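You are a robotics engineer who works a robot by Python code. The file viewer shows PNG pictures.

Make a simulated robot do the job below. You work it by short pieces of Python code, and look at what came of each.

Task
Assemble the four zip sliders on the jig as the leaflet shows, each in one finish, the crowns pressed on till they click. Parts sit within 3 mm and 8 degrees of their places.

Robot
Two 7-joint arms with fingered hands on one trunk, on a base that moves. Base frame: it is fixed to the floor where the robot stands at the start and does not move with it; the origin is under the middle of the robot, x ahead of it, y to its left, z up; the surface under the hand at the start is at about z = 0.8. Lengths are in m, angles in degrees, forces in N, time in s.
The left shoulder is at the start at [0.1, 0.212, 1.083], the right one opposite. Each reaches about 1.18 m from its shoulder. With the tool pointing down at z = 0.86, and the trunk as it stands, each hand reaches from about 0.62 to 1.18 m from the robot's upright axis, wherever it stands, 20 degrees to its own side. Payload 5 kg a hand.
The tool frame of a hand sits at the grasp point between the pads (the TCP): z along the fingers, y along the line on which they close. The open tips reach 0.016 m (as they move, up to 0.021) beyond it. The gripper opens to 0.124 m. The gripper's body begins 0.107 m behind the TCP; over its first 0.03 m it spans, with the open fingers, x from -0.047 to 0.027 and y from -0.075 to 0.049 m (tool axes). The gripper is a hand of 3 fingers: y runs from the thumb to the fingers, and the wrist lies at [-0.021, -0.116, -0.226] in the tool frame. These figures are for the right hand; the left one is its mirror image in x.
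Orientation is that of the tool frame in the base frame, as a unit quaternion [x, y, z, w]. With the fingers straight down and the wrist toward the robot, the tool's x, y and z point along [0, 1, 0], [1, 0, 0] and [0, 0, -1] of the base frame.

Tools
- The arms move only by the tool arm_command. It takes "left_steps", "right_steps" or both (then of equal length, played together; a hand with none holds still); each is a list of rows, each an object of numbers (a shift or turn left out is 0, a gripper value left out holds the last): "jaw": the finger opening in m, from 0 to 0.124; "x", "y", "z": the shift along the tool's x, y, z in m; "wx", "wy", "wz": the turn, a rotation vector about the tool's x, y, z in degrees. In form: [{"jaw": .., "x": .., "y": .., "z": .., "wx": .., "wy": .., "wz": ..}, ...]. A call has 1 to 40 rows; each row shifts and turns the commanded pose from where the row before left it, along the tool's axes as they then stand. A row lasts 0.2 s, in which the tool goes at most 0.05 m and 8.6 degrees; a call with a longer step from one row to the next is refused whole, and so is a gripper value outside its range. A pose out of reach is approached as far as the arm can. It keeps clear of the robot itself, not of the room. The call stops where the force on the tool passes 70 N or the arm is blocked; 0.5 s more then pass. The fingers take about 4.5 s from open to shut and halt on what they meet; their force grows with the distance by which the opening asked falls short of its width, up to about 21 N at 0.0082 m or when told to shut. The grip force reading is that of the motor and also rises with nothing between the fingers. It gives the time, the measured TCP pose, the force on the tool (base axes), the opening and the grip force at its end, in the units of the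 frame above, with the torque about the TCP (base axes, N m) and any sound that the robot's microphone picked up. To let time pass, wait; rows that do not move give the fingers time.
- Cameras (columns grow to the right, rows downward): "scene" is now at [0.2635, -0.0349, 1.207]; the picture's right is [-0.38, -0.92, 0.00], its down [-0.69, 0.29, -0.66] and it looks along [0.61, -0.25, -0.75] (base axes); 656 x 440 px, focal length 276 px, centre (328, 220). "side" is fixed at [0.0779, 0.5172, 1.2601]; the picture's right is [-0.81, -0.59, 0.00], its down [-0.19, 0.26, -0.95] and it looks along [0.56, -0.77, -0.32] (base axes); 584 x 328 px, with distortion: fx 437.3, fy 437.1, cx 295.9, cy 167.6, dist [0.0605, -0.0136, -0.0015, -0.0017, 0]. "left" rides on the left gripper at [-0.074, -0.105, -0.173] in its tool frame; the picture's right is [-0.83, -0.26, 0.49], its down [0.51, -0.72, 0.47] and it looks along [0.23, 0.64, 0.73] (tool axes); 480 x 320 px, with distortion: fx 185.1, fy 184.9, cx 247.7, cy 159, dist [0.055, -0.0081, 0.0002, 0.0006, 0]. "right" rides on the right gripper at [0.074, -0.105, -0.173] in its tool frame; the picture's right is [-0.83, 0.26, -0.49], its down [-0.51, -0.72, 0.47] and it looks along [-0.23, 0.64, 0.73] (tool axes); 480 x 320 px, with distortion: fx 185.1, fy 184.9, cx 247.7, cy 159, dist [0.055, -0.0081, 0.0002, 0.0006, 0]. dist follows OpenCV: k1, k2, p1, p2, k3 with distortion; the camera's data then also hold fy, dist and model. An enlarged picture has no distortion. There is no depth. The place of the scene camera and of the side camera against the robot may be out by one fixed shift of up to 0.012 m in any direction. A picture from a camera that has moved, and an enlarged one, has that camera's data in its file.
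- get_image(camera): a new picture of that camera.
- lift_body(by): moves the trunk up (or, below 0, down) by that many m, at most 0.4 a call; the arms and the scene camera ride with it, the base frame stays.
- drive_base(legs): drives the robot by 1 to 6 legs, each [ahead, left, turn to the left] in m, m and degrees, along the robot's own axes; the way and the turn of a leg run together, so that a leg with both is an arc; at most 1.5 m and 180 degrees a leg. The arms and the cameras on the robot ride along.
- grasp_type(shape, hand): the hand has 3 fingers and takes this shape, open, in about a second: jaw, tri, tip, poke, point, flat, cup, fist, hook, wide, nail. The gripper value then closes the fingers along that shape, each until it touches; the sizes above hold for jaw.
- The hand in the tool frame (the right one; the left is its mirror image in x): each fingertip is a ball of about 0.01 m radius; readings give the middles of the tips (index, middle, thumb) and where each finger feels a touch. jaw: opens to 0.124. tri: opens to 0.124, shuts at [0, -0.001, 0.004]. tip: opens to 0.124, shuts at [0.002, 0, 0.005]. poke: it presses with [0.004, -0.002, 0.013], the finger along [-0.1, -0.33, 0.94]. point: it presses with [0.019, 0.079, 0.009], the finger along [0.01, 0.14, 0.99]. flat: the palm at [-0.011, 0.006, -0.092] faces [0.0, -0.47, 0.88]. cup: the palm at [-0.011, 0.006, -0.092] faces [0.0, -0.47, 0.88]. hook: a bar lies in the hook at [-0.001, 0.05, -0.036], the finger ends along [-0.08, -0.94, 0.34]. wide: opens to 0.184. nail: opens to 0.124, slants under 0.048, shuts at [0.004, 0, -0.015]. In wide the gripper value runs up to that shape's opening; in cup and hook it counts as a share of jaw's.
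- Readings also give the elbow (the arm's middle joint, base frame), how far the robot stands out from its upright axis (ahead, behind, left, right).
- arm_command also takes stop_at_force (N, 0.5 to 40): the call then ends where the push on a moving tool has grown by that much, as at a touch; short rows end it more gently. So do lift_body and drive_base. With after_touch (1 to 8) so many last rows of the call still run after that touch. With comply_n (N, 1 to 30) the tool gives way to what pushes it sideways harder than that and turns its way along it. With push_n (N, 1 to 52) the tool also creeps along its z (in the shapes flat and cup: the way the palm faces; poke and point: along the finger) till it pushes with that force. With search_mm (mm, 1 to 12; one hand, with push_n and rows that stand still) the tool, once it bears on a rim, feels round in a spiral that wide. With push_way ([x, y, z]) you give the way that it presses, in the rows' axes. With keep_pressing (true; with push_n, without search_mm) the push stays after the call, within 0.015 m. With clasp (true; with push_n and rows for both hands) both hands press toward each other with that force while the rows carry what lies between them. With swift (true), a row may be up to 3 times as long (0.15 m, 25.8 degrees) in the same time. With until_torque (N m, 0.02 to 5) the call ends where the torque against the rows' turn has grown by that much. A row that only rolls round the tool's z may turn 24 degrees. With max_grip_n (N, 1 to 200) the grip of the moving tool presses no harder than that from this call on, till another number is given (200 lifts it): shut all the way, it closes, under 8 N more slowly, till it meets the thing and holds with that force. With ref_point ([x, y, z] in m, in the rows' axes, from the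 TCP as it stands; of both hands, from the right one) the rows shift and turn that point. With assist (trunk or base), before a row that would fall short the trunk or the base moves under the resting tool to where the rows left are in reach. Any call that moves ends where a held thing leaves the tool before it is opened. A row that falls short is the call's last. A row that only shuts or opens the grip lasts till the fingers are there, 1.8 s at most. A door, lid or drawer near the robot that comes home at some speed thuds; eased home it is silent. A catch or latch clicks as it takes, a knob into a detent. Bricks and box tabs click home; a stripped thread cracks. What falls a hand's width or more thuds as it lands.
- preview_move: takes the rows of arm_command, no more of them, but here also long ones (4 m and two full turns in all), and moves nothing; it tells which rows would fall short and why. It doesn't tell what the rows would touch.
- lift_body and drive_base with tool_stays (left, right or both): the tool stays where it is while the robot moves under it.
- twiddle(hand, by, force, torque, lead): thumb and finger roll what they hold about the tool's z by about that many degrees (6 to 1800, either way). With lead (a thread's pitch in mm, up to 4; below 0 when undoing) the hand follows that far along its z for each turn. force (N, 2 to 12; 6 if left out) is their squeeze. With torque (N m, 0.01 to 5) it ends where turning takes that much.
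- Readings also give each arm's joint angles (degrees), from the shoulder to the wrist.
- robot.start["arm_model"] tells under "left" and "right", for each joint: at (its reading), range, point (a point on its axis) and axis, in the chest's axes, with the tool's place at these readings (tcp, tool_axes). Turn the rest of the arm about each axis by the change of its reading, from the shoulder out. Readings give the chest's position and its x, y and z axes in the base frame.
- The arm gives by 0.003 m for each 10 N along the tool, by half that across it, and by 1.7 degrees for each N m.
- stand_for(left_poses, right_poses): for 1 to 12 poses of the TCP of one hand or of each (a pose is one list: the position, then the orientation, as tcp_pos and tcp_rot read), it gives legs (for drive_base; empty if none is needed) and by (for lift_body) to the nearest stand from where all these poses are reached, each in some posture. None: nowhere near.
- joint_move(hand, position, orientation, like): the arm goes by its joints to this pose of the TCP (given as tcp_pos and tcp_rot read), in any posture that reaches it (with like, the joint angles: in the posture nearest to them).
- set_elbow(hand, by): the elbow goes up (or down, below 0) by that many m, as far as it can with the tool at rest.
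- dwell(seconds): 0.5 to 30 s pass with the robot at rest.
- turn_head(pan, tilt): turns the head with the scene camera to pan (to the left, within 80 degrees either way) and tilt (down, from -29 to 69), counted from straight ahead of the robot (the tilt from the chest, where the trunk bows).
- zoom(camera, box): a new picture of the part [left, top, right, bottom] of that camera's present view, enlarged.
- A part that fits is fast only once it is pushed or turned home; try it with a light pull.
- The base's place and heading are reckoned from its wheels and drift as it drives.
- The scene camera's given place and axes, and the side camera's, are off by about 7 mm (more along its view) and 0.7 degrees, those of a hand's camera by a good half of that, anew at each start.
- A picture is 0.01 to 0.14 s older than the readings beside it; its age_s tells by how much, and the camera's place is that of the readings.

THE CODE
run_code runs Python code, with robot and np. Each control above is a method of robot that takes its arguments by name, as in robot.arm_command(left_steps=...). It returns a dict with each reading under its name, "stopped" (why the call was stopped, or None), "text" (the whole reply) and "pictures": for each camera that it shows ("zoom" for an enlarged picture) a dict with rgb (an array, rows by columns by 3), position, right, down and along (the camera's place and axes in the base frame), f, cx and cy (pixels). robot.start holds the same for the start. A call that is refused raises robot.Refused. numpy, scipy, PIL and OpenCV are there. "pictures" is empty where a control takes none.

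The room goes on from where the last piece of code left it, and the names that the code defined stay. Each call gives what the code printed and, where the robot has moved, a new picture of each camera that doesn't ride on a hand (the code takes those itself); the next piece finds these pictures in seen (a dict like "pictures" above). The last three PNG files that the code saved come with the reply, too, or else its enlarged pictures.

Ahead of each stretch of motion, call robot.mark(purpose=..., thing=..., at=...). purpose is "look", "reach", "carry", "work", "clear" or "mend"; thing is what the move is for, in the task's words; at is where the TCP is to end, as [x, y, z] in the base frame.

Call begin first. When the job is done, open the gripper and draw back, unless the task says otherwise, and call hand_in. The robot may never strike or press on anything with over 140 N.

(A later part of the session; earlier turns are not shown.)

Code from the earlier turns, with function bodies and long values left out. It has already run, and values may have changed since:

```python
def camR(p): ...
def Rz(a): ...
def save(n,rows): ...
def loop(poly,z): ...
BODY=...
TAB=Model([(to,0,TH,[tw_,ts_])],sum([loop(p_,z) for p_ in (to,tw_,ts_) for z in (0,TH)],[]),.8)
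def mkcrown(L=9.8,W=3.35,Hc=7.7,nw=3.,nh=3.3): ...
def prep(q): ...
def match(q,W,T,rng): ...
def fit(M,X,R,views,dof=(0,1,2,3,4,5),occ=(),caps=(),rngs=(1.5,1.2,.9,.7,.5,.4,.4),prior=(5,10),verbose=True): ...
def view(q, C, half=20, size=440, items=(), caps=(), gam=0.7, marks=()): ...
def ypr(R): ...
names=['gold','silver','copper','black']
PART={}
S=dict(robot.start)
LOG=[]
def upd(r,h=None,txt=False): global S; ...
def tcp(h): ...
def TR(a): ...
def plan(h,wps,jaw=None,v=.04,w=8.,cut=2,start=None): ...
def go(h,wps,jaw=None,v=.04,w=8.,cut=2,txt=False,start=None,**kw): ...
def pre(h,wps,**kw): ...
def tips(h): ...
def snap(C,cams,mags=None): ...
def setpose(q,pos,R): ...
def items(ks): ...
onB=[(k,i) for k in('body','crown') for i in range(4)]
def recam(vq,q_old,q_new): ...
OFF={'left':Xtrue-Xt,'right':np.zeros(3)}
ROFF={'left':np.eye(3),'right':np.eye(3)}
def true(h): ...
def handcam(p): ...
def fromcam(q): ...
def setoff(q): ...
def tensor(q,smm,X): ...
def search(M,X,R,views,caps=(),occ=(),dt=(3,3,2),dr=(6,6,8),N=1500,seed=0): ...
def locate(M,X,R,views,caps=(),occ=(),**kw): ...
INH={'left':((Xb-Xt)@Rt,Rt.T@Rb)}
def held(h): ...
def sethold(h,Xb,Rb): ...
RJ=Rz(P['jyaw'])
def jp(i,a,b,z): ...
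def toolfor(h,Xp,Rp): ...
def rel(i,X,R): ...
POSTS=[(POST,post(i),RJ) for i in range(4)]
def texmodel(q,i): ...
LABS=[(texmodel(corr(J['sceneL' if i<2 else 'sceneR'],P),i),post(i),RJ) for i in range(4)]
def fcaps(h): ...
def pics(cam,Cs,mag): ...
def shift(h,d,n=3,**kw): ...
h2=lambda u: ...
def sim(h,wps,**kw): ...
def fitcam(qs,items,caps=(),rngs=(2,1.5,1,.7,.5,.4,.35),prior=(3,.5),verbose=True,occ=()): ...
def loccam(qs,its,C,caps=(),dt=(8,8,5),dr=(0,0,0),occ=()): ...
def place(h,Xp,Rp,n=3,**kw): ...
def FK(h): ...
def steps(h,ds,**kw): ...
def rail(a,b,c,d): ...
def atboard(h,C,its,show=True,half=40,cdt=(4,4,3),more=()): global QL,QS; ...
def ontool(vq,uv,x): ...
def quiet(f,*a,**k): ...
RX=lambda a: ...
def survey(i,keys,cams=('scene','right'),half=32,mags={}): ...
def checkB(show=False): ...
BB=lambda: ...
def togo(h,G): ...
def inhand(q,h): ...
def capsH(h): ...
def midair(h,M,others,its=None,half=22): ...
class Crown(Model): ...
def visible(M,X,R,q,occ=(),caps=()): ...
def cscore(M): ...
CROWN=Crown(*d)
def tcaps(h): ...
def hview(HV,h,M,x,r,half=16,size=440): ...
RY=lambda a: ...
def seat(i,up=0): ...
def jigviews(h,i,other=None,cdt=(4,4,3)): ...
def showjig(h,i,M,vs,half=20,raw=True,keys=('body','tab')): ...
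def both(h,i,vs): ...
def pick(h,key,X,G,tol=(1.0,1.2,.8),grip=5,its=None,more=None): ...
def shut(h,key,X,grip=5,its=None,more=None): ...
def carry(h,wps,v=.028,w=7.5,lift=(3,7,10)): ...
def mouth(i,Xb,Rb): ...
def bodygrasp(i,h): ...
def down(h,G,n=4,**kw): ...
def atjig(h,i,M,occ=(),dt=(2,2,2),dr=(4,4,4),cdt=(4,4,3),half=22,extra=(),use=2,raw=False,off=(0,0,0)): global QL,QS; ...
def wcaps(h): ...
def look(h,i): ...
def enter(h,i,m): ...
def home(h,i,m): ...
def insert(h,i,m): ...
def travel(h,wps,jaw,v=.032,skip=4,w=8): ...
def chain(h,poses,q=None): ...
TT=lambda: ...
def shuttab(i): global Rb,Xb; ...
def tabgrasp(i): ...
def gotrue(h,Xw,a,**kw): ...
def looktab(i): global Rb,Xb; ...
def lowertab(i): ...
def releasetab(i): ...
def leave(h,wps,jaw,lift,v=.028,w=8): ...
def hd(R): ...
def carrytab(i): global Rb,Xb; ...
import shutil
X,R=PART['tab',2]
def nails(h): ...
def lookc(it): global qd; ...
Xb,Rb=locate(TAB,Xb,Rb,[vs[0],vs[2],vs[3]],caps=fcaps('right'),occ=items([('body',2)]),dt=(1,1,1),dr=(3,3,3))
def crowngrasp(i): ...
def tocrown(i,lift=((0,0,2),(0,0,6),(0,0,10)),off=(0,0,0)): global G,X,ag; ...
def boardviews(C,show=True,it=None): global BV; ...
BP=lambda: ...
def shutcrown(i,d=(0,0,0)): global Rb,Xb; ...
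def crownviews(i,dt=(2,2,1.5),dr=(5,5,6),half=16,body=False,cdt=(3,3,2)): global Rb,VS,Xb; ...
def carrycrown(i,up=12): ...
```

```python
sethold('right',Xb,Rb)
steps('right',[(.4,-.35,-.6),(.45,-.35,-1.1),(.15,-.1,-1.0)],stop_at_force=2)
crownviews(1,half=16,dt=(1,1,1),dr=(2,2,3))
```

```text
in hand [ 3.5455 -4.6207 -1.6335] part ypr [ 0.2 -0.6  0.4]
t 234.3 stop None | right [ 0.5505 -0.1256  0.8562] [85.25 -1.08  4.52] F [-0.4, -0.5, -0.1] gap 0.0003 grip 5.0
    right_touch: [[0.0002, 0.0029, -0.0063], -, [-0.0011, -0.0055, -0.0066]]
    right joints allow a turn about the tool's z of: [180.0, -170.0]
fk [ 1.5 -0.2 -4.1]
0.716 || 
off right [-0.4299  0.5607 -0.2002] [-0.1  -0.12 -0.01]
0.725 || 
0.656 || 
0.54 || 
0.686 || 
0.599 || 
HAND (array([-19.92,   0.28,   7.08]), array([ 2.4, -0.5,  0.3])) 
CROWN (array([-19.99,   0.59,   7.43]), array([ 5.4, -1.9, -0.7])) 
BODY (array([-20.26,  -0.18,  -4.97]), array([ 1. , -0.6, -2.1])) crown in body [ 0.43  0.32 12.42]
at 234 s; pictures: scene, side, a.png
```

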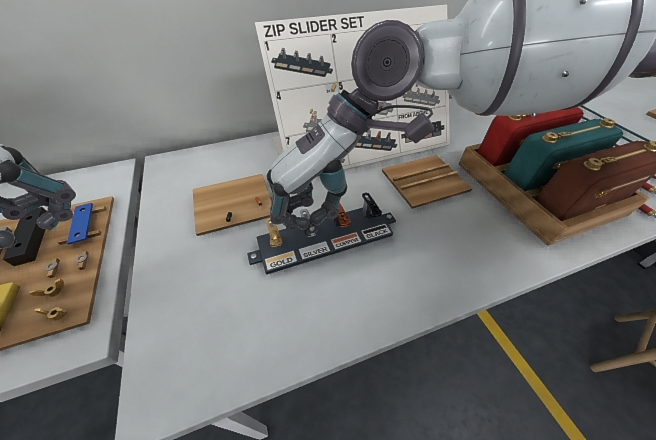

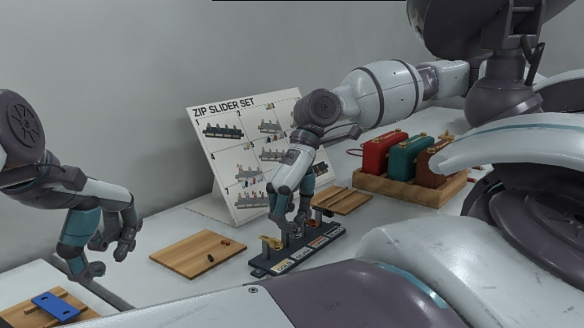

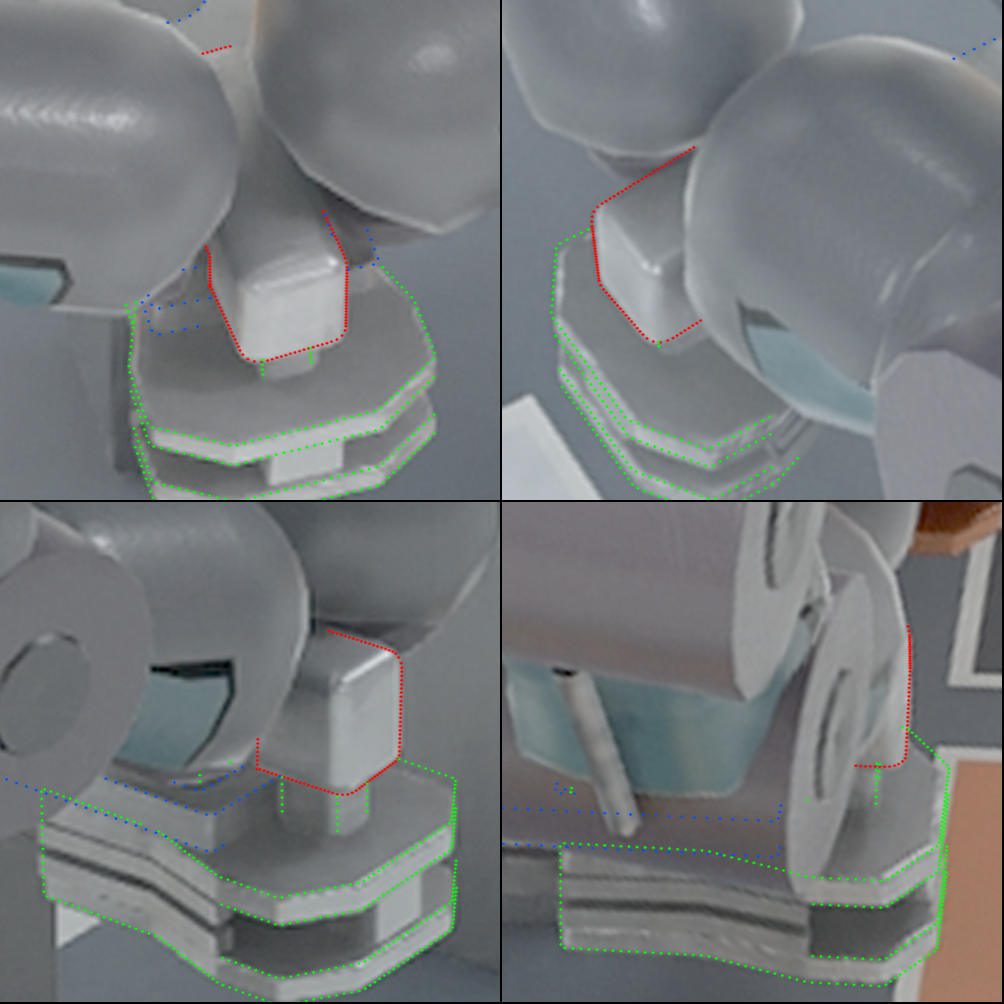

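```python
sethold('right',Xb,Rb)
place('right',Xb+RJ@np.array([-.35,-.45,-.6])/1000,Rz(np.radians(-3.3))@Rb,n=3,stop_at_force=2); print(S['right_fingertips'])
crownviews(1,half=16,dt=(1,1,1),dr=(2,2,3))
```

```text
in hand [ 3.6507 -4.303  -1.9743] part ypr [ 3.3 -1.9 -0.7]
t 235.4 stop None | right [ 0.5501 -0.1258  0.8563] [82.27 -0.96  4.43] F [-0.9, 0.4, -1.0] gap 0.0003 grip 4.8
    right_touch: [[-0.0006, 0.0015, -0.0065], -, [-0.0013, -0.0047, -0.0064]]
    right joints allow a turn about the tool's z of: [180.0, -170.0]
[[0.006, 0.0091, -0.0144], [-0.012, -0.0033, -0.0687], [0.0039, -0.0123, -0.0178]]
0.669 || 
off right [-0.3769 -0.2523 -0.4204] [-0.03 -0.27 -0.03]
0.733 || 
0.65 || 
0.545 || 
0.711 || 
0.596 || 
HAND (array([-20.52,  -0.23,   7.3 ]), array([ 2.4, -2.1, -0.7])) 
CROWN (array([-20.06,  -0.85,   7.39]), array([ 3.3, -2.9, -4.2])) 
BODY (array([-20.24,  -0.54,  -4.88]), array([ 1.5, -0.5,  0.2])) crown in body [ 0.27 -0.28 12.26]
at 236 s; pictures: scene, side, a.png
```

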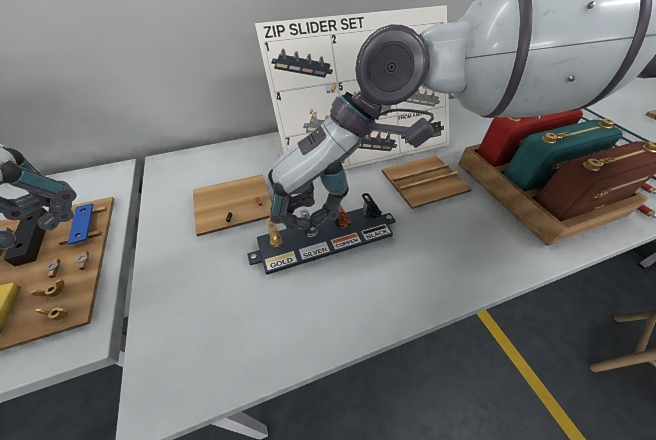

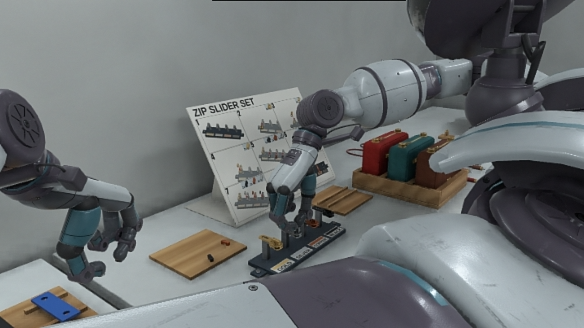

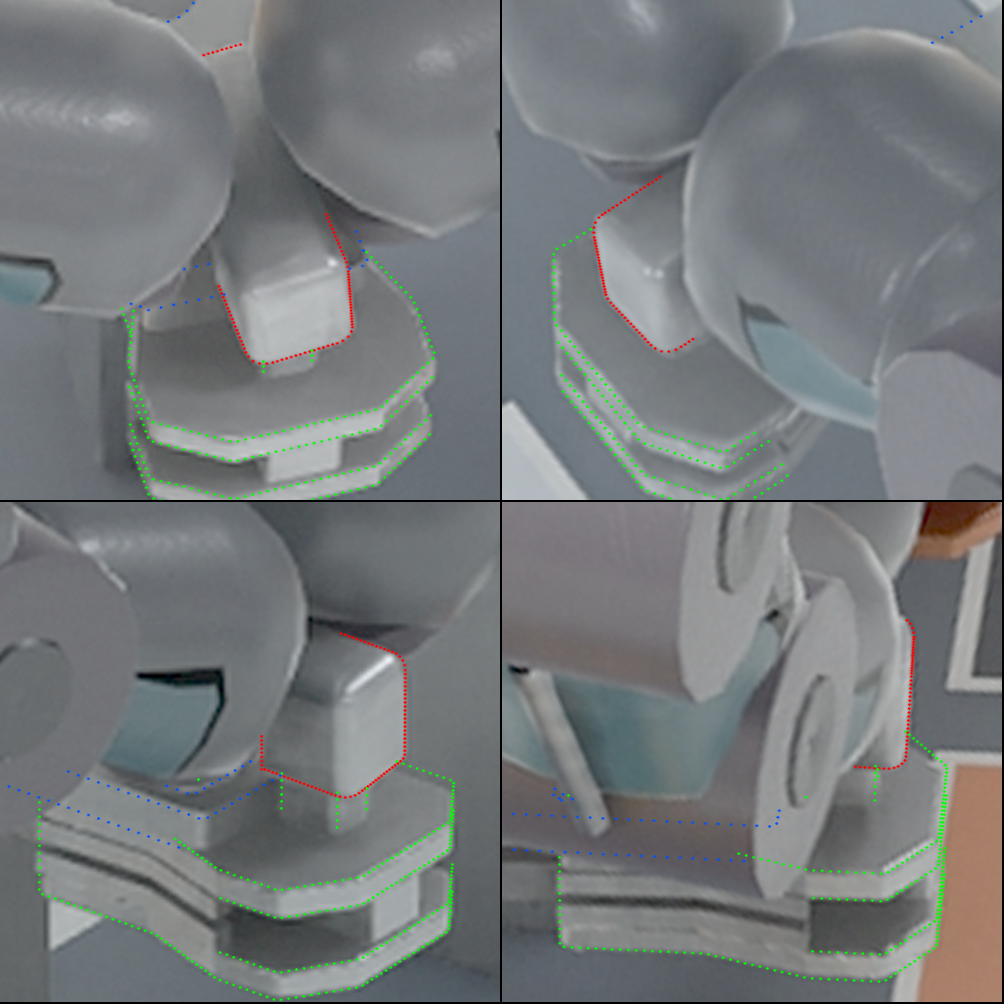

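```python
sethold('right',Xb,Rb)
robot.mark(purpose='work',thing='silver crown',at=(tcp('right')[0]-[0,0,.0055]).tolist())
steps('right',[(-.1,0,-1),(-.1,0,-1)]+[(0,0,-1)]*5,stop_at_force=4); print(S['right_fingertips'])
crownviews(1,half=16,dt=(1,1,2.5),dr=(5,5,3))
```

```text
in hand [ 3.145  -4.872  -2.1084] part ypr [ 1.1 -2.9 -4.2]
t 237.7 stop stopped in row 7 (right hand): the force on the tool changed by as much as was asked; the commanded pose now lies on the row's line, as far along as the tool got | right [ 0.5509 -0.1269  0.8526] [82.27 -0.96  4.43] F [0.5, -0.5, 0.8] gap 0.0014 grip 4.5
    right_touch: [[-0.0005, 0.0017, -0.0069], -, [0.0001, -0.005, -0.0067]]
    right joints allow a turn about the tool's z of: [160.0, -170.0]
    heard: snap
    stopped in row 7 (right hand): the force on the tool changed by as much as was asked; the commanded pose now lies on the row's line, as far along as the tool got
fk [-0.6  0.4 -5. ]
[[0.006, 0.0091, -0.0144], [-0.012, -0.0033, -0.0687], [0.0015, -0.0128, -0.0169]]
0.668 || 
off right [-1.3231  1.2314 -1.0783] [-0.05 -0.17 -0.02]
0.738 || 
0.667 || 
0.543 || 
0.731 || 
0.623 || 
HAND (array([-20.22,  -0.47,   3.04]), array([ 3.3, -2.7, -4.2])) 
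CROWN (array([-20.28,  -0.05,   3.59]), array([ 4.4, -2.8,  0.7])) 
BODY (array([-20.24,  -0.83,  -4.95]), array([ 0.8, -0.9, -3.2])) crown in body [0.09 0.31 8.57]
at 238 s; pictures: scene, side, a.png
```

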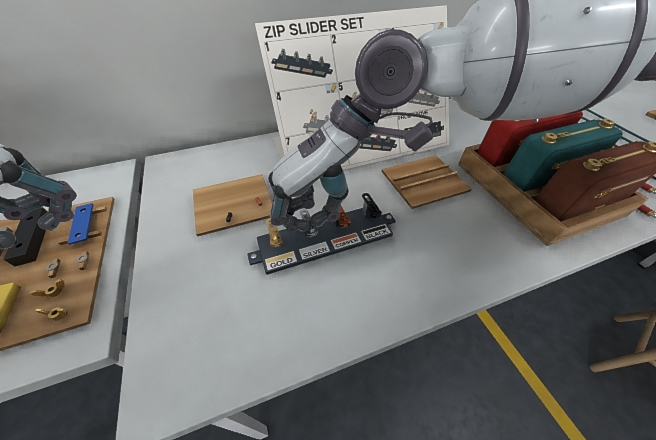

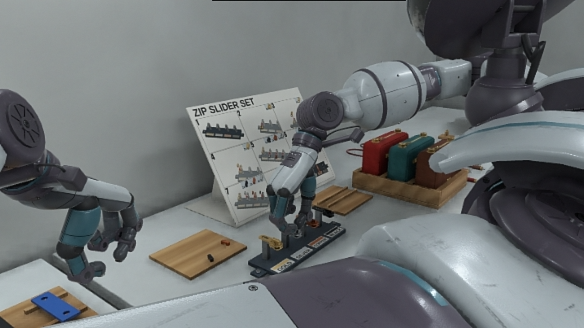

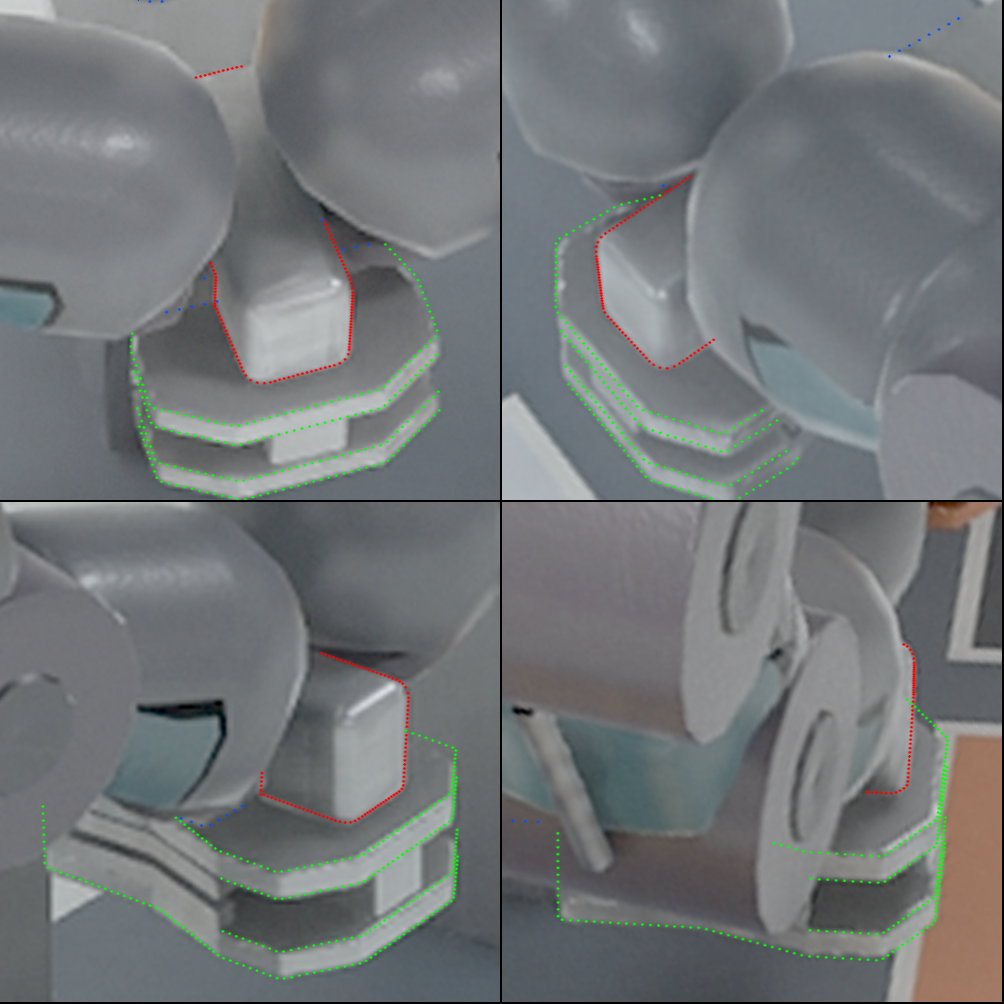

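```python
sethold('right',Xb,Rb); PART['body',1]=crownviews.B
upd(robot.arm_command(right_steps=[{}]*3,push_n=8,push_way=[float(k) for k in true('right')[1].T@[0,0,-1]]),'right')
crownviews(1,half=16,dt=(1,1,2),dr=(3,3,3)); sethold('right',Xb,Rb)
steps('right',[(0,0,.9)]*5+[(0,0,0)]*3); print(S['right_fingertips'])
crownviews(1,half=16,dt=(1,1,2.5),dr=(3,3,3))
```

```text
in hand [ 3.2945 -4.4493 -2.6508] part ypr [ 2.2 -2.8  0.7]
t 238.4 stop None | right [ 0.5496 -0.1264  0.8509] [82.27 -1.08  4.44] F [-0.1, 0.1, 7.1] gap 0.002 grip 5.1
    left_mean force: [-0.23, 0.07, -0.22]
    right_mean force: [0.23, -0.36, 4.43]
    right_touch: [[0.0, 0.002, -0.0067], -, [0.0011, -0.0048, -0.008]]
    right joints allow a turn about the tool's z of: [160.0, -170.0]
0.679 || 
off right [-0.0628  0.7947 -0.0619] [-0.1  -0.25 -0.04]
0.728 || 
0.688 || 
0.559 || 
0.747 || 
0.647 || 
HAND (array([-20.33,   0.01,   2.9 ]), array([ 4.3, -2.9,  0.8])) 
CROWN (array([-20.33,  -0.04,   3.31]), array([ 3.9, -2.4,  1. ])) 
BODY (array([-20.25,  -0.71,  -5.15]), array([ 0.9, -0.9, -3. ])) crown in body [0.06 0.23 8.49]
in hand [ 3.319  -4.4935 -3.0637] part ypr [ 1.8 -2.4  1. ]
t 240.1 stop None | right [ 0.5494 -0.1266  0.8514] [82.27 -0.96  4.43] F [0.3, -0.8, 0.6] gap 0.0016 grip 5.0
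    left_mean force: [-0.29, -0.24, 0.0]
    right_mean force: [0.6, 0.52, 0.73]
    right_touch: [[0.0003, 0.002, -0.007], -, [-0.0015, -0.0043, -0.0071]]
    right joints allow a turn about the tool's z of: [160.0, -170.0]
fk [-0.7 -0.5  0.2]
[[0.006, 0.0091, -0.0144], [-0.012, -0.0033, -0.0687], [0.0029, -0.0127, -0.0171]]
0.647 || 
off right [-0.0505  0.8404 -0.1097] [-0.03 -0.14 -0.03]
0.729 || 
0.675 || 
0.55 || 
0.74 || 
0.663 || 
HAND (array([-20.51,  -0.2 ,   3.78]), array([ 4. , -2.2,  1. ])) 
CROWN (array([-20.66,  -0.45,   3.4 ]), array([ 1.2, -1.5,  1.4])) 
BODY (array([-20.52,  -0.73,  -5.  ]), array([ 0.5, -1.2, -1.9])) crown in body [0.03 0.   8.41]
at 240 s; pictures: scene, side, a.png
```

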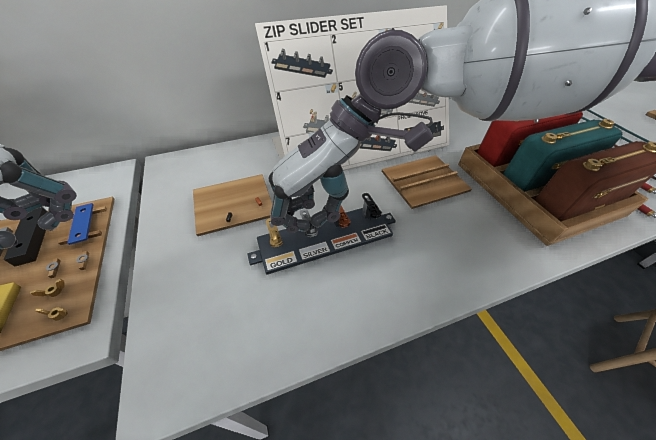

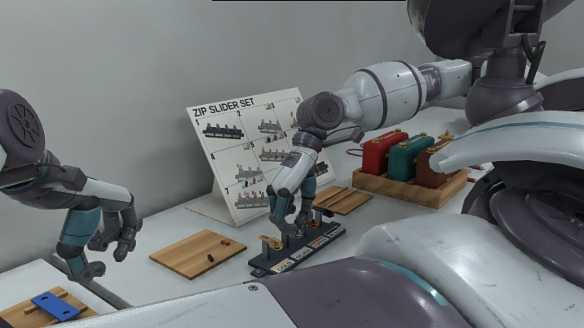

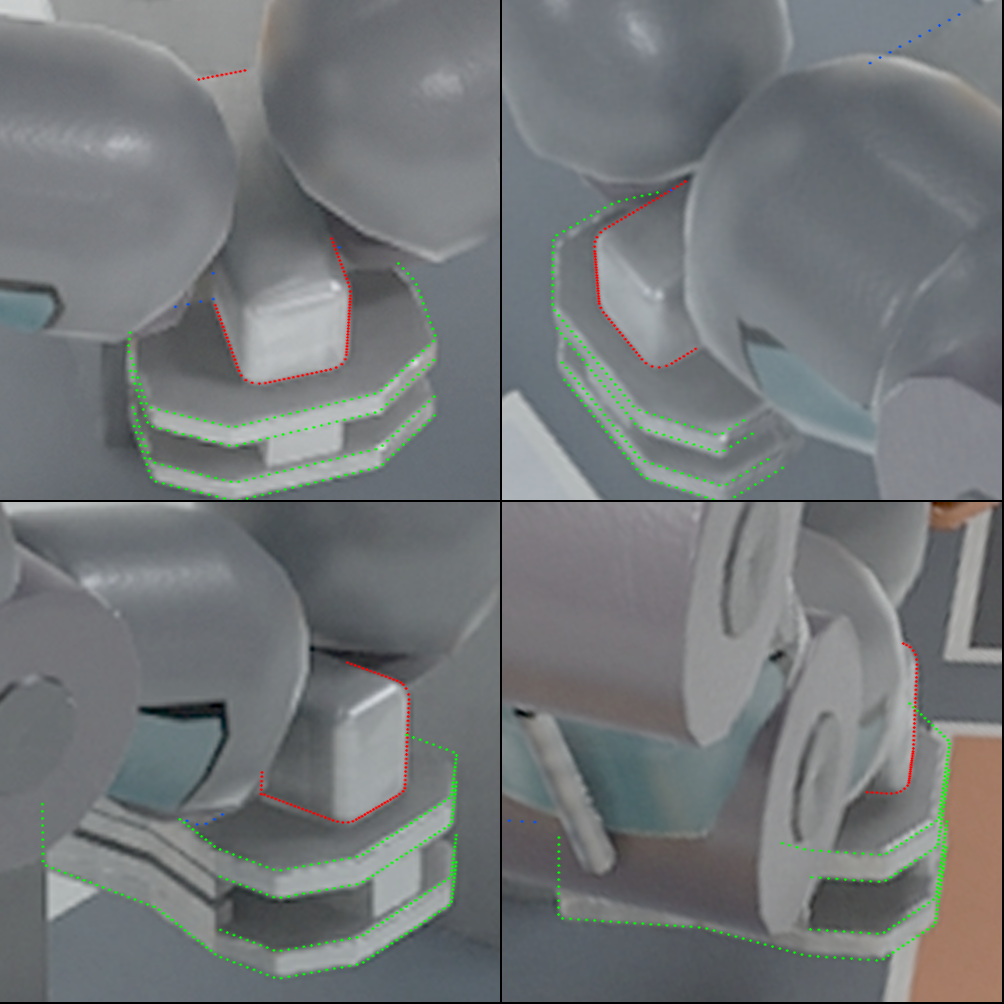

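```python
sethold('right',Xb,Rb)
steps('right',[(.1,.15,.7)]*4+[(0,0,0)]*3); print(S['right_fingertips'])
crownviews(1,half=16,dt=(1,1,2.5),dr=(3,3,3))
```

```text
in hand [ 3.4187 -4.7615 -2.6851] part ypr [-0.9 -1.5  1.4]
t 241.6 stop None | right [ 0.5493 -0.1252  0.8543] [82.27 -0.96  4.43] F [0.2, -1.1, -3.0] gap 0.0009 grip 4.8
    left_mean force: [0.41, -0.03, 0.23]
    right_mean force: [0.12, -0.72, -2.98]
    right_touch: [[-0.0001, 0.0022, -0.0059], -, [-0.0025, -0.0045, -0.0063]]
    right joints allow a turn about the tool's z of: [180.0, -170.0]
fk [0.2 0.2 2. ]
[[0.006, 0.0091, -0.0144], [-0.012, -0.0033, -0.0687], [0.0029, -0.0127, -0.0171]]
0.684 || 
off right [ 0.2111 -0.1297 -0.5705] [-0.03 -0.23 -0.03]
0.748 || 
0.676 || 
0.551 || 
0.69 || 
0.645 || 
HAND (array([-20.52,  -0.01,   5.84]), array([ 1.2, -1.6,  1.4])) 
CROWN (array([-20.63,   0.22,   4.18]), array([ 1.4, -1.2,  0.9])) 
BODY (array([-20.59,  -0.09,  -4.26]), array([ 0.2, -0.5, -2.2])) crown in body [ 0.04 -0.01  8.44]
at 242 s; pictures: scene, side, a.png
```

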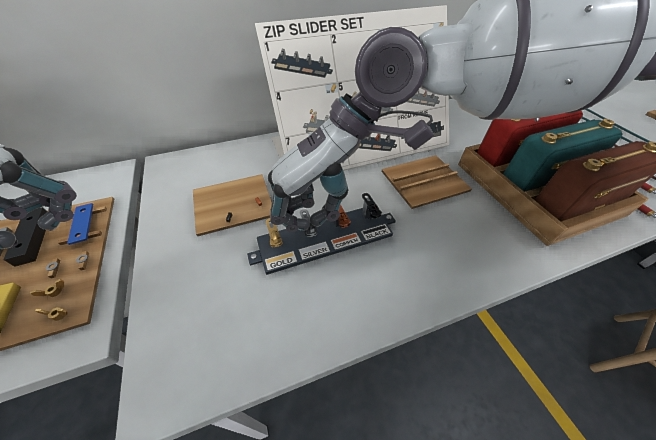

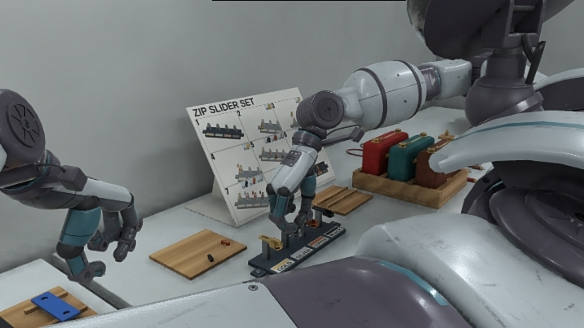

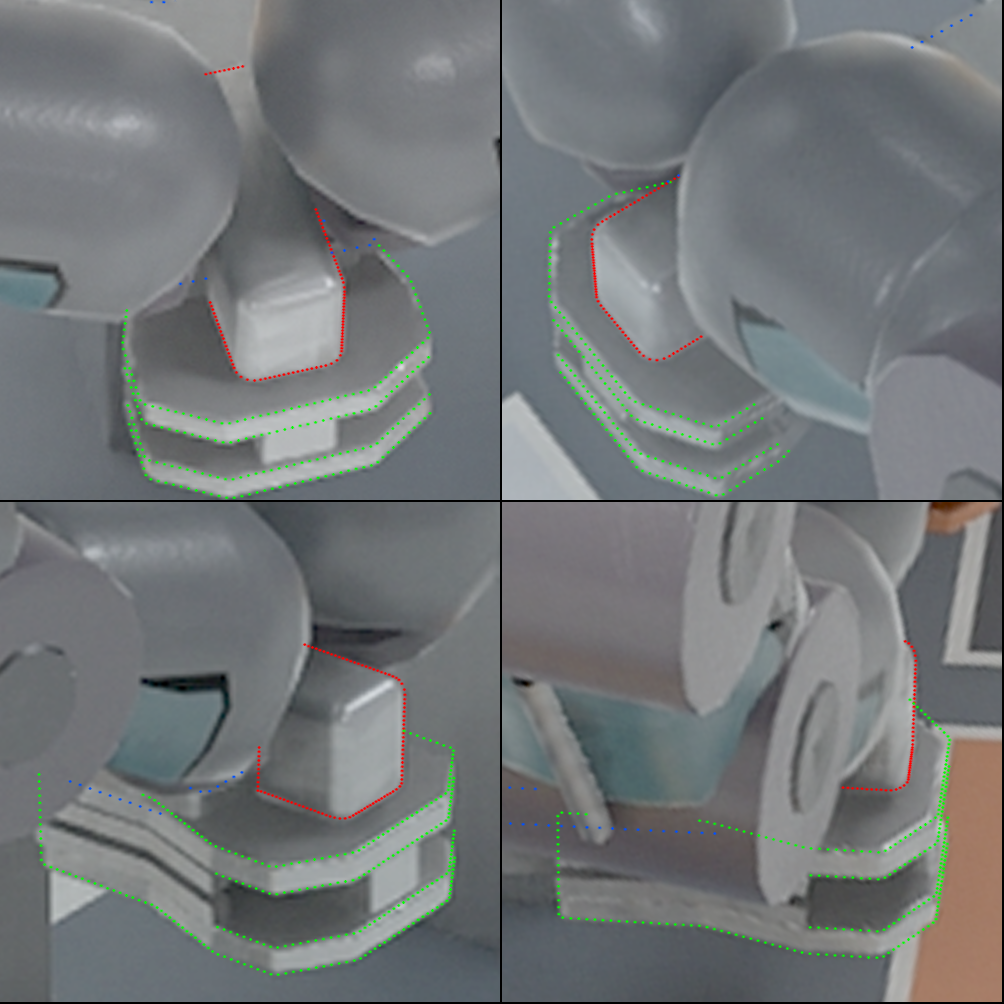

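```python
def crowngrasp(i):
    X,R=PART['crown',i]; ag=[(ypr(R)[0]+90)%180-90+83,-3.3,0]; G=X-TR(ag)@np.array([.0041,-.0042,0]); G[2]=.8064; return X,G,ag
def releasecrown(i,d=(.4,0,-1.3)):
    robot.mark(purpose='clear',thing=names[i]+' crown',at=(tcp('right')[0]+[0,0,.05]).tolist())
    v=true('right')[1].T@RJ@np.array(d)/2000; r=dict(zip('xyz',map(float,v)))
    upd(robot.arm_command(right_steps=[r,r,{'jaw':.0135}]),'right'); PART['crown',i]=seat(i,1)
    return 'right_touch' not in S['text']
checkB()
if releasecrown(1):
    tocrown(2,off=(-.5,.8,-.6)); shutil.copy('a.png','b.png')
    survey(1,['body','tab','crown'],('scene','side','left'),mags={'side':8,'left':8})
```

```text
0.543 || 
('crown', 2) search [-0.1 -0.   0.   0.   0.   0.4] 0.627
('crown', 3) search [ 0.1 -0.1  0.   0.   0.   0.4] 0.758
t 243.3 stop None | right [ 0.5496 -0.1285  0.8502] [82.27 -0.96  4.54] F [-2.4, -11.2, -3.7] gap 0.0124 grip 0.1
    right_touch: [[0.0004, 0.0067, -0.0078], -, -]
    right joints allow a turn about the tool's z of: [160.0, -170.0]
at 243 s; pictures: scene, side, 1523_zoom.png, 1524_zoom.png
```

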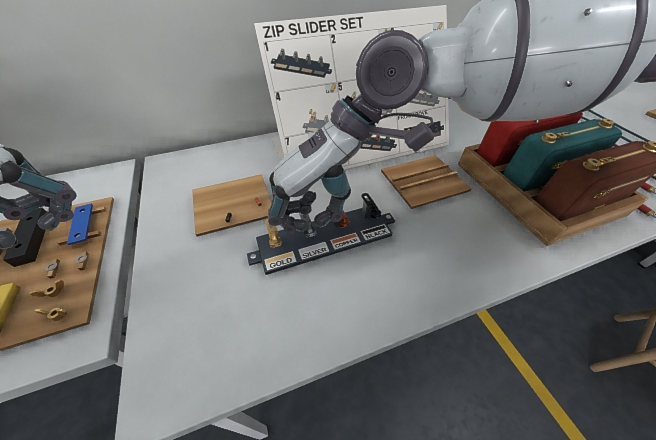

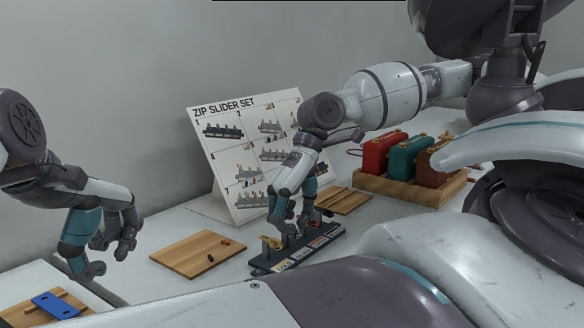

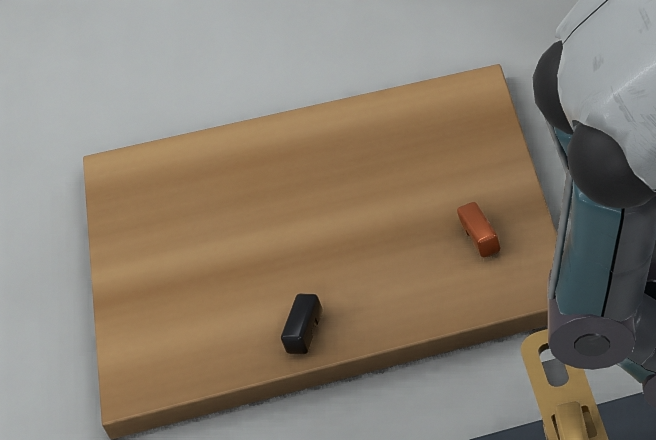

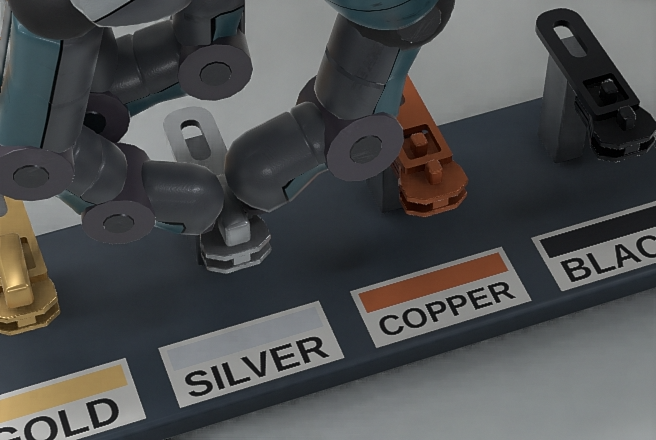

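```python
print(S['text'])
C=jp(1,-20,5,7)
v=[view(pics(c,[C],m)[0],C,22,620,gam=.55) for c,m in (('scene',10),('right',4.5),('side',12),('left',10))]
save('a.png',[v[:2],v[2:]])
```

```text
t: 243.3
left_tcp_pos: [0.6199, 0.2288, 0.919]
left_tcp_rot: [0.985, 0.172, -0.002, -0.002]
left_ft_force: [0.0, 0.4, 0.6]
left_torque: [0.0, -0.01, 0.01]
left_finger_gap: 0.0249
left_grip_force: 0.2
left_shape: nail
left_fingertips: [[-0.0046, 0.0217, -0.0154], [0.0125, -0.0052, -0.0572], [-0.0029, -0.0228, -0.0176]]
left_joint angles: [144.2, 71.0, -102.4, 120.1, 112.6, -57.1, -26.0]
left_elbow: [0.2804, 0.6527, 1.133]
right_tcp_pos: [0.5496, -0.1285, 0.8502]
right_tcp_rot: [0.067, 0.997, 0.011, -0.039]
right_ft_force: [-2.4, -11.2, -3.7]
right_torque: [0.06, -0.04, 0.02]
right_finger_gap: 0.0124
right_grip_force: 0.1
right_shape: nail
right_fingertips: [[0.007, 0.0144, -0.0155], [-0.0116, -0.0034, -0.0572], [0.0032, -0.0178, -0.016]]
right_touch: [[0.0004, 0.0067, -0.0078], -, -]
right_joint angles: [142.1, 63.1, -109.6, 127.2, 113.2, -48.0, -27.4]
right_elbow: [0.3423, -0.6211, 1.1372]
right joints allow a turn about the tool's z of: [160.0, -170.0]
trunk travel left (down, up): [-0.271, 0.293]
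robot x, y, heading: [0.0018, -0.0042, 0.0]
stands out: [0.668, 0.298, 0.736, 0.709]
chest position: [0.0847, -0.002, 1.0948]
chest axes: [[0.8053, 0.0004, -0.5929], [0.0002, 1.0, 0.0011], [0.5929, -0.001, 0.8053]]
head pan, tilt: [-22.5, 48.6]
at 243 s; pictures: a.png
```

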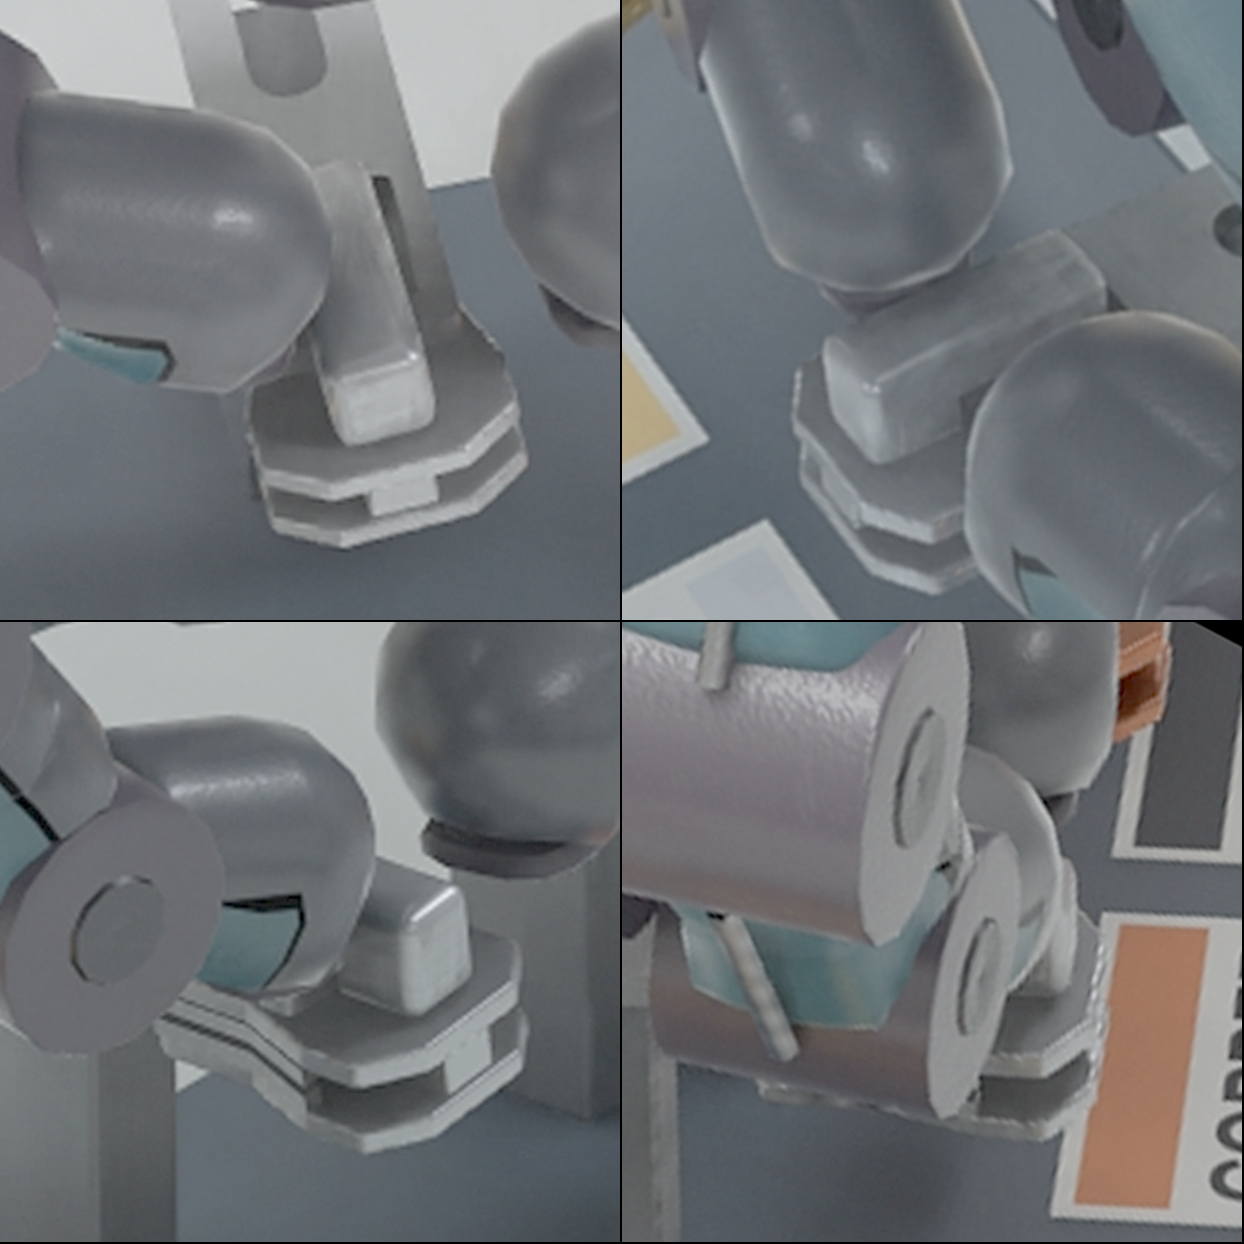

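```python
for s in LOG[-9:]: print(s['t'],s['robot x, y, heading'],s['chest position'],s['right_tcp_pos'],s['right_ft_force'],s['right_torque'])
INH['right']=((jp(1,-20.4,1,3.6)-true('right')[0])@true('right')[1],true('right')[1].T@RJ@RX(-5))
crownviews(1,half=16,dt=(2,2,2),dr=(8,4,4),cdt=(4,4,3))
Xt,Rt=true('right'); tp=Xt+Rt@np.array([0.0004,0.0067-.0023,-0.0078]); print('touch rel',rel(1,tp,RJ)[0],'in crown',(tp-Xb)@Rb*1000)
T=quiet(locate,TAB,*PART['tab',1],VS,caps=wcaps('right'),occ=[(CROWN,Xb,Rb)],dt=(2,2,2),dr=(8,4,6)); print('tab',rel(1,*T))
w=wcaps('right'); C=jp(1,-20,5,7)
def avg(c,m,q0,n=6):
    qq=[pics(c,[C],m)[0] for k in range(n)]; q=setpose(qq[0],q0['position'],camR(q0)); q=dict(q); q['rgb']=np.mean([k['rgb'] for k in qq],0).astype(np.uint8); return q
QA=[avg(c,m,q) for (c,m),q in zip((('scene',14),('right',7),('side',14)),VS)]
save('a.png',[[view(q,C,13,440,it,gam=.6) for q in QA] for it in ([(CROWN,Xb,Rb),(TAB,*T),nails('right')],[])])
```

```text
232.2 [0.0018, -0.0041, 0.0] [0.0841, -0.0, 1.0921] [0.5516, -0.1248, 0.8615] [-0.1, -0.8, -0.3] [0.03, 0.01, 0.01]
233.3 [0.0018, -0.0041, 0.0] [0.084, 0.0002, 1.0921] [0.5494, -0.1251, 0.8599] [0.1, 0.4, 0.0] [0.01, 0.01, 0.02]
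234.3 [0.0018, -0.0041, 0.0] [0.0841, 0.0002, 1.0921] [0.5505, -0.1256, 0.8562] [-0.4, -0.5, -0.1] [0.03, -0.03, -0.01]
235.4 [0.0018, -0.0041, 0.0] [0.0842, -0.0006, 1.0943] [0.5501, -0.1258, 0.8563] [-0.9, 0.4, -1.0] [0.03, 0.01, -0.01]
237.7 [0.0018, -0.0041, 0.0] [0.084, -0.0006, 1.0943] [0.5509, -0.1269, 0.8526] [0.5, -0.5, 0.8] [-0.02, -0.02, 0.02]
238.4 [0.0018, -0.0041, 0.0] [0.0837, -0.0006, 1.0944] [0.5496, -0.1264, 0.8509] [-0.1, 0.1, 7.1] [0.0, 0.03, 0.03]
240.1 [0.0018, -0.0041, 0.0] [0.0841, -0.0005, 1.0943] [0.5494, -0.1266, 0.8514] [0.3, -0.8, 0.6] [0.0, -0.01, 0.03]
241.6 [0.0018, -0.0041, 0.0] [0.0843, -0.0007, 1.0943] [0.5493, -0.1252, 0.8543] [0.2, -1.1, -3.0] [0.02, 0.01, 0.0]
243.3 [0.0018, -0.0042, 0.0] [0.0847, -0.002, 1.0948] [0.5496, -0.1285, 0.8502] [-2.4, -11.2, -3.7] [0.06, -0.04, 0.02]
0.639 || 
off right [-0.442   0.3945  0.3459] [-0.02 -0.14 -0.06]
0.733 || 
0.68 || 
0.576 || 
0.643 || 
0.603 || 
HAND (array([-21.07,   1.5 ,   4.52]), array([-0. ,  0.1, -5. ])) 
CROWN (array([-19.98,   1.57,   3.61]), array([-0.6, -1. , -5.6])) 
BODY (array([-19.95,   0.4 ,  -4.75]), array([-1. , -0.7, -7.7])) crown in body [0.05 0.04 8.44]
touch rel [-16.48   5.9    7.69] in crown [3.5245 3.9529 4.4159]
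0.346 || 
tab (array([0.69, 0.94, 2.4 ]), array([-2.6,  1.7,  1.8]))
at 243 s; pictures: a.png
```

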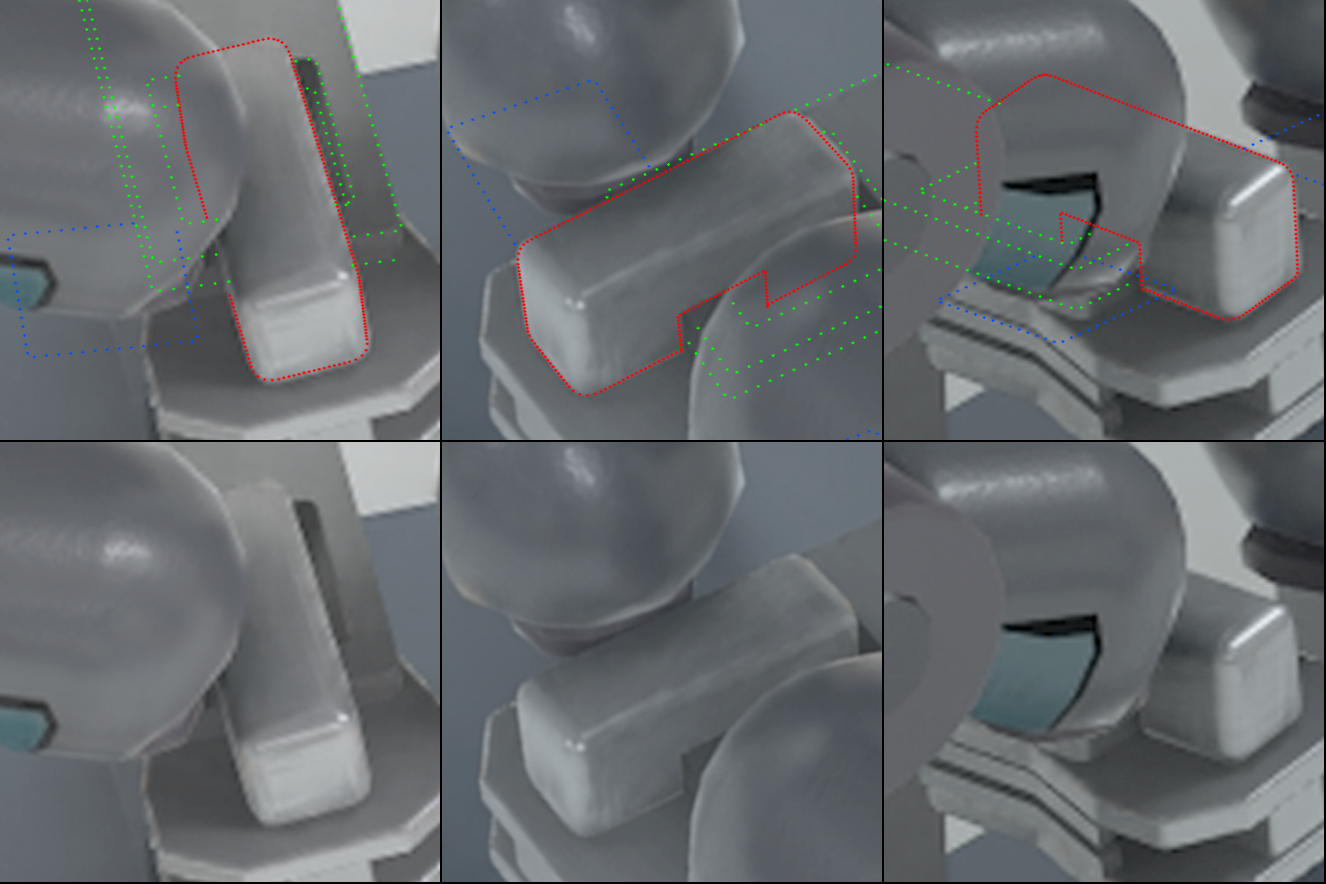

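```python
robot.mark(purpose='mend',thing='silver crown',at=(tcp('right')[0]+[0,.002,.002]).tolist())
upd(robot.dwell(seconds=1.0),'right'); print(S['right_fingertips'])
```

```text
t 244.3 stop None | right [ 0.5504 -0.125   0.8531] [82.27 -1.08  4.44] F [-0.5, -0.4, 0.0] gap 0.0165 grip 0.1
    left_mean force: [0.29, 0.02, -0.03]
    right_mean force: [-1.6, -5.89, -2.07]
[[0.0042, 0.0181, -0.0141], [-0.0116, -0.0034, -0.0572], [0.0032, -0.0178, -0.016]]
at 244 s; pictures: scene, side
```

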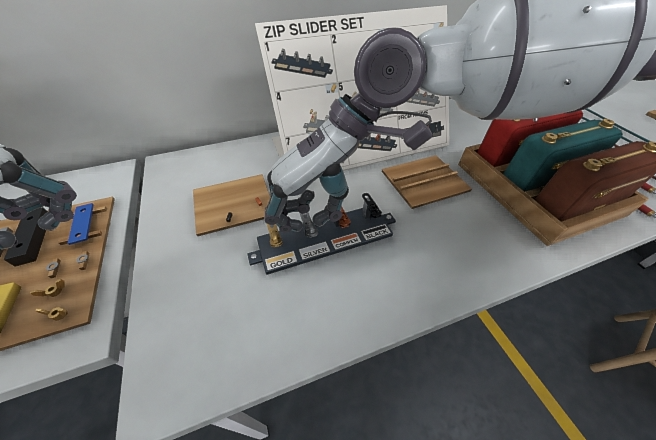

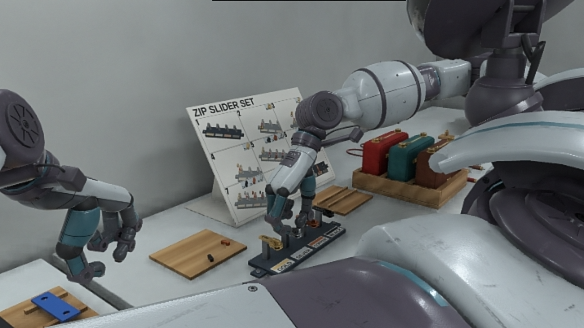

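```python
PART['crown',1]=(jp(1,-20.2,0,3.3),RJ); PART['body',1]=(jp(1,-20.2,0,-5.2),RJ)
survey(1,['body','tab','crown'],('scene','right','side'),half=26,mags={'side':10,'right':4})
c=PART['crown',1]; b=PART['body',1]; print((c[0]-b[0])@b[1]*1000)
```

```text
0.605 || 
0.717 || 
off right [-0.1163  0.4416 -0.4404] [ 0.04 -0.03  0.04]
0.529 || 
0.576 || 
body (array([-21.18,  -0.66,  -5.19]), array([ 1.2, -0.8, -1.5]))
0.208 || 
tab (array([0.17, 0.6 , 2.4 ]), array([-1.4,  0.5, -0.8]))
0.49 || 
crown (array([-21.34,  -0.44,   3.16]), array([2.2, 0.4, 0.1]))
[-0.0357  0.0029  8.3512]
at 244 s; pictures: a.png
```

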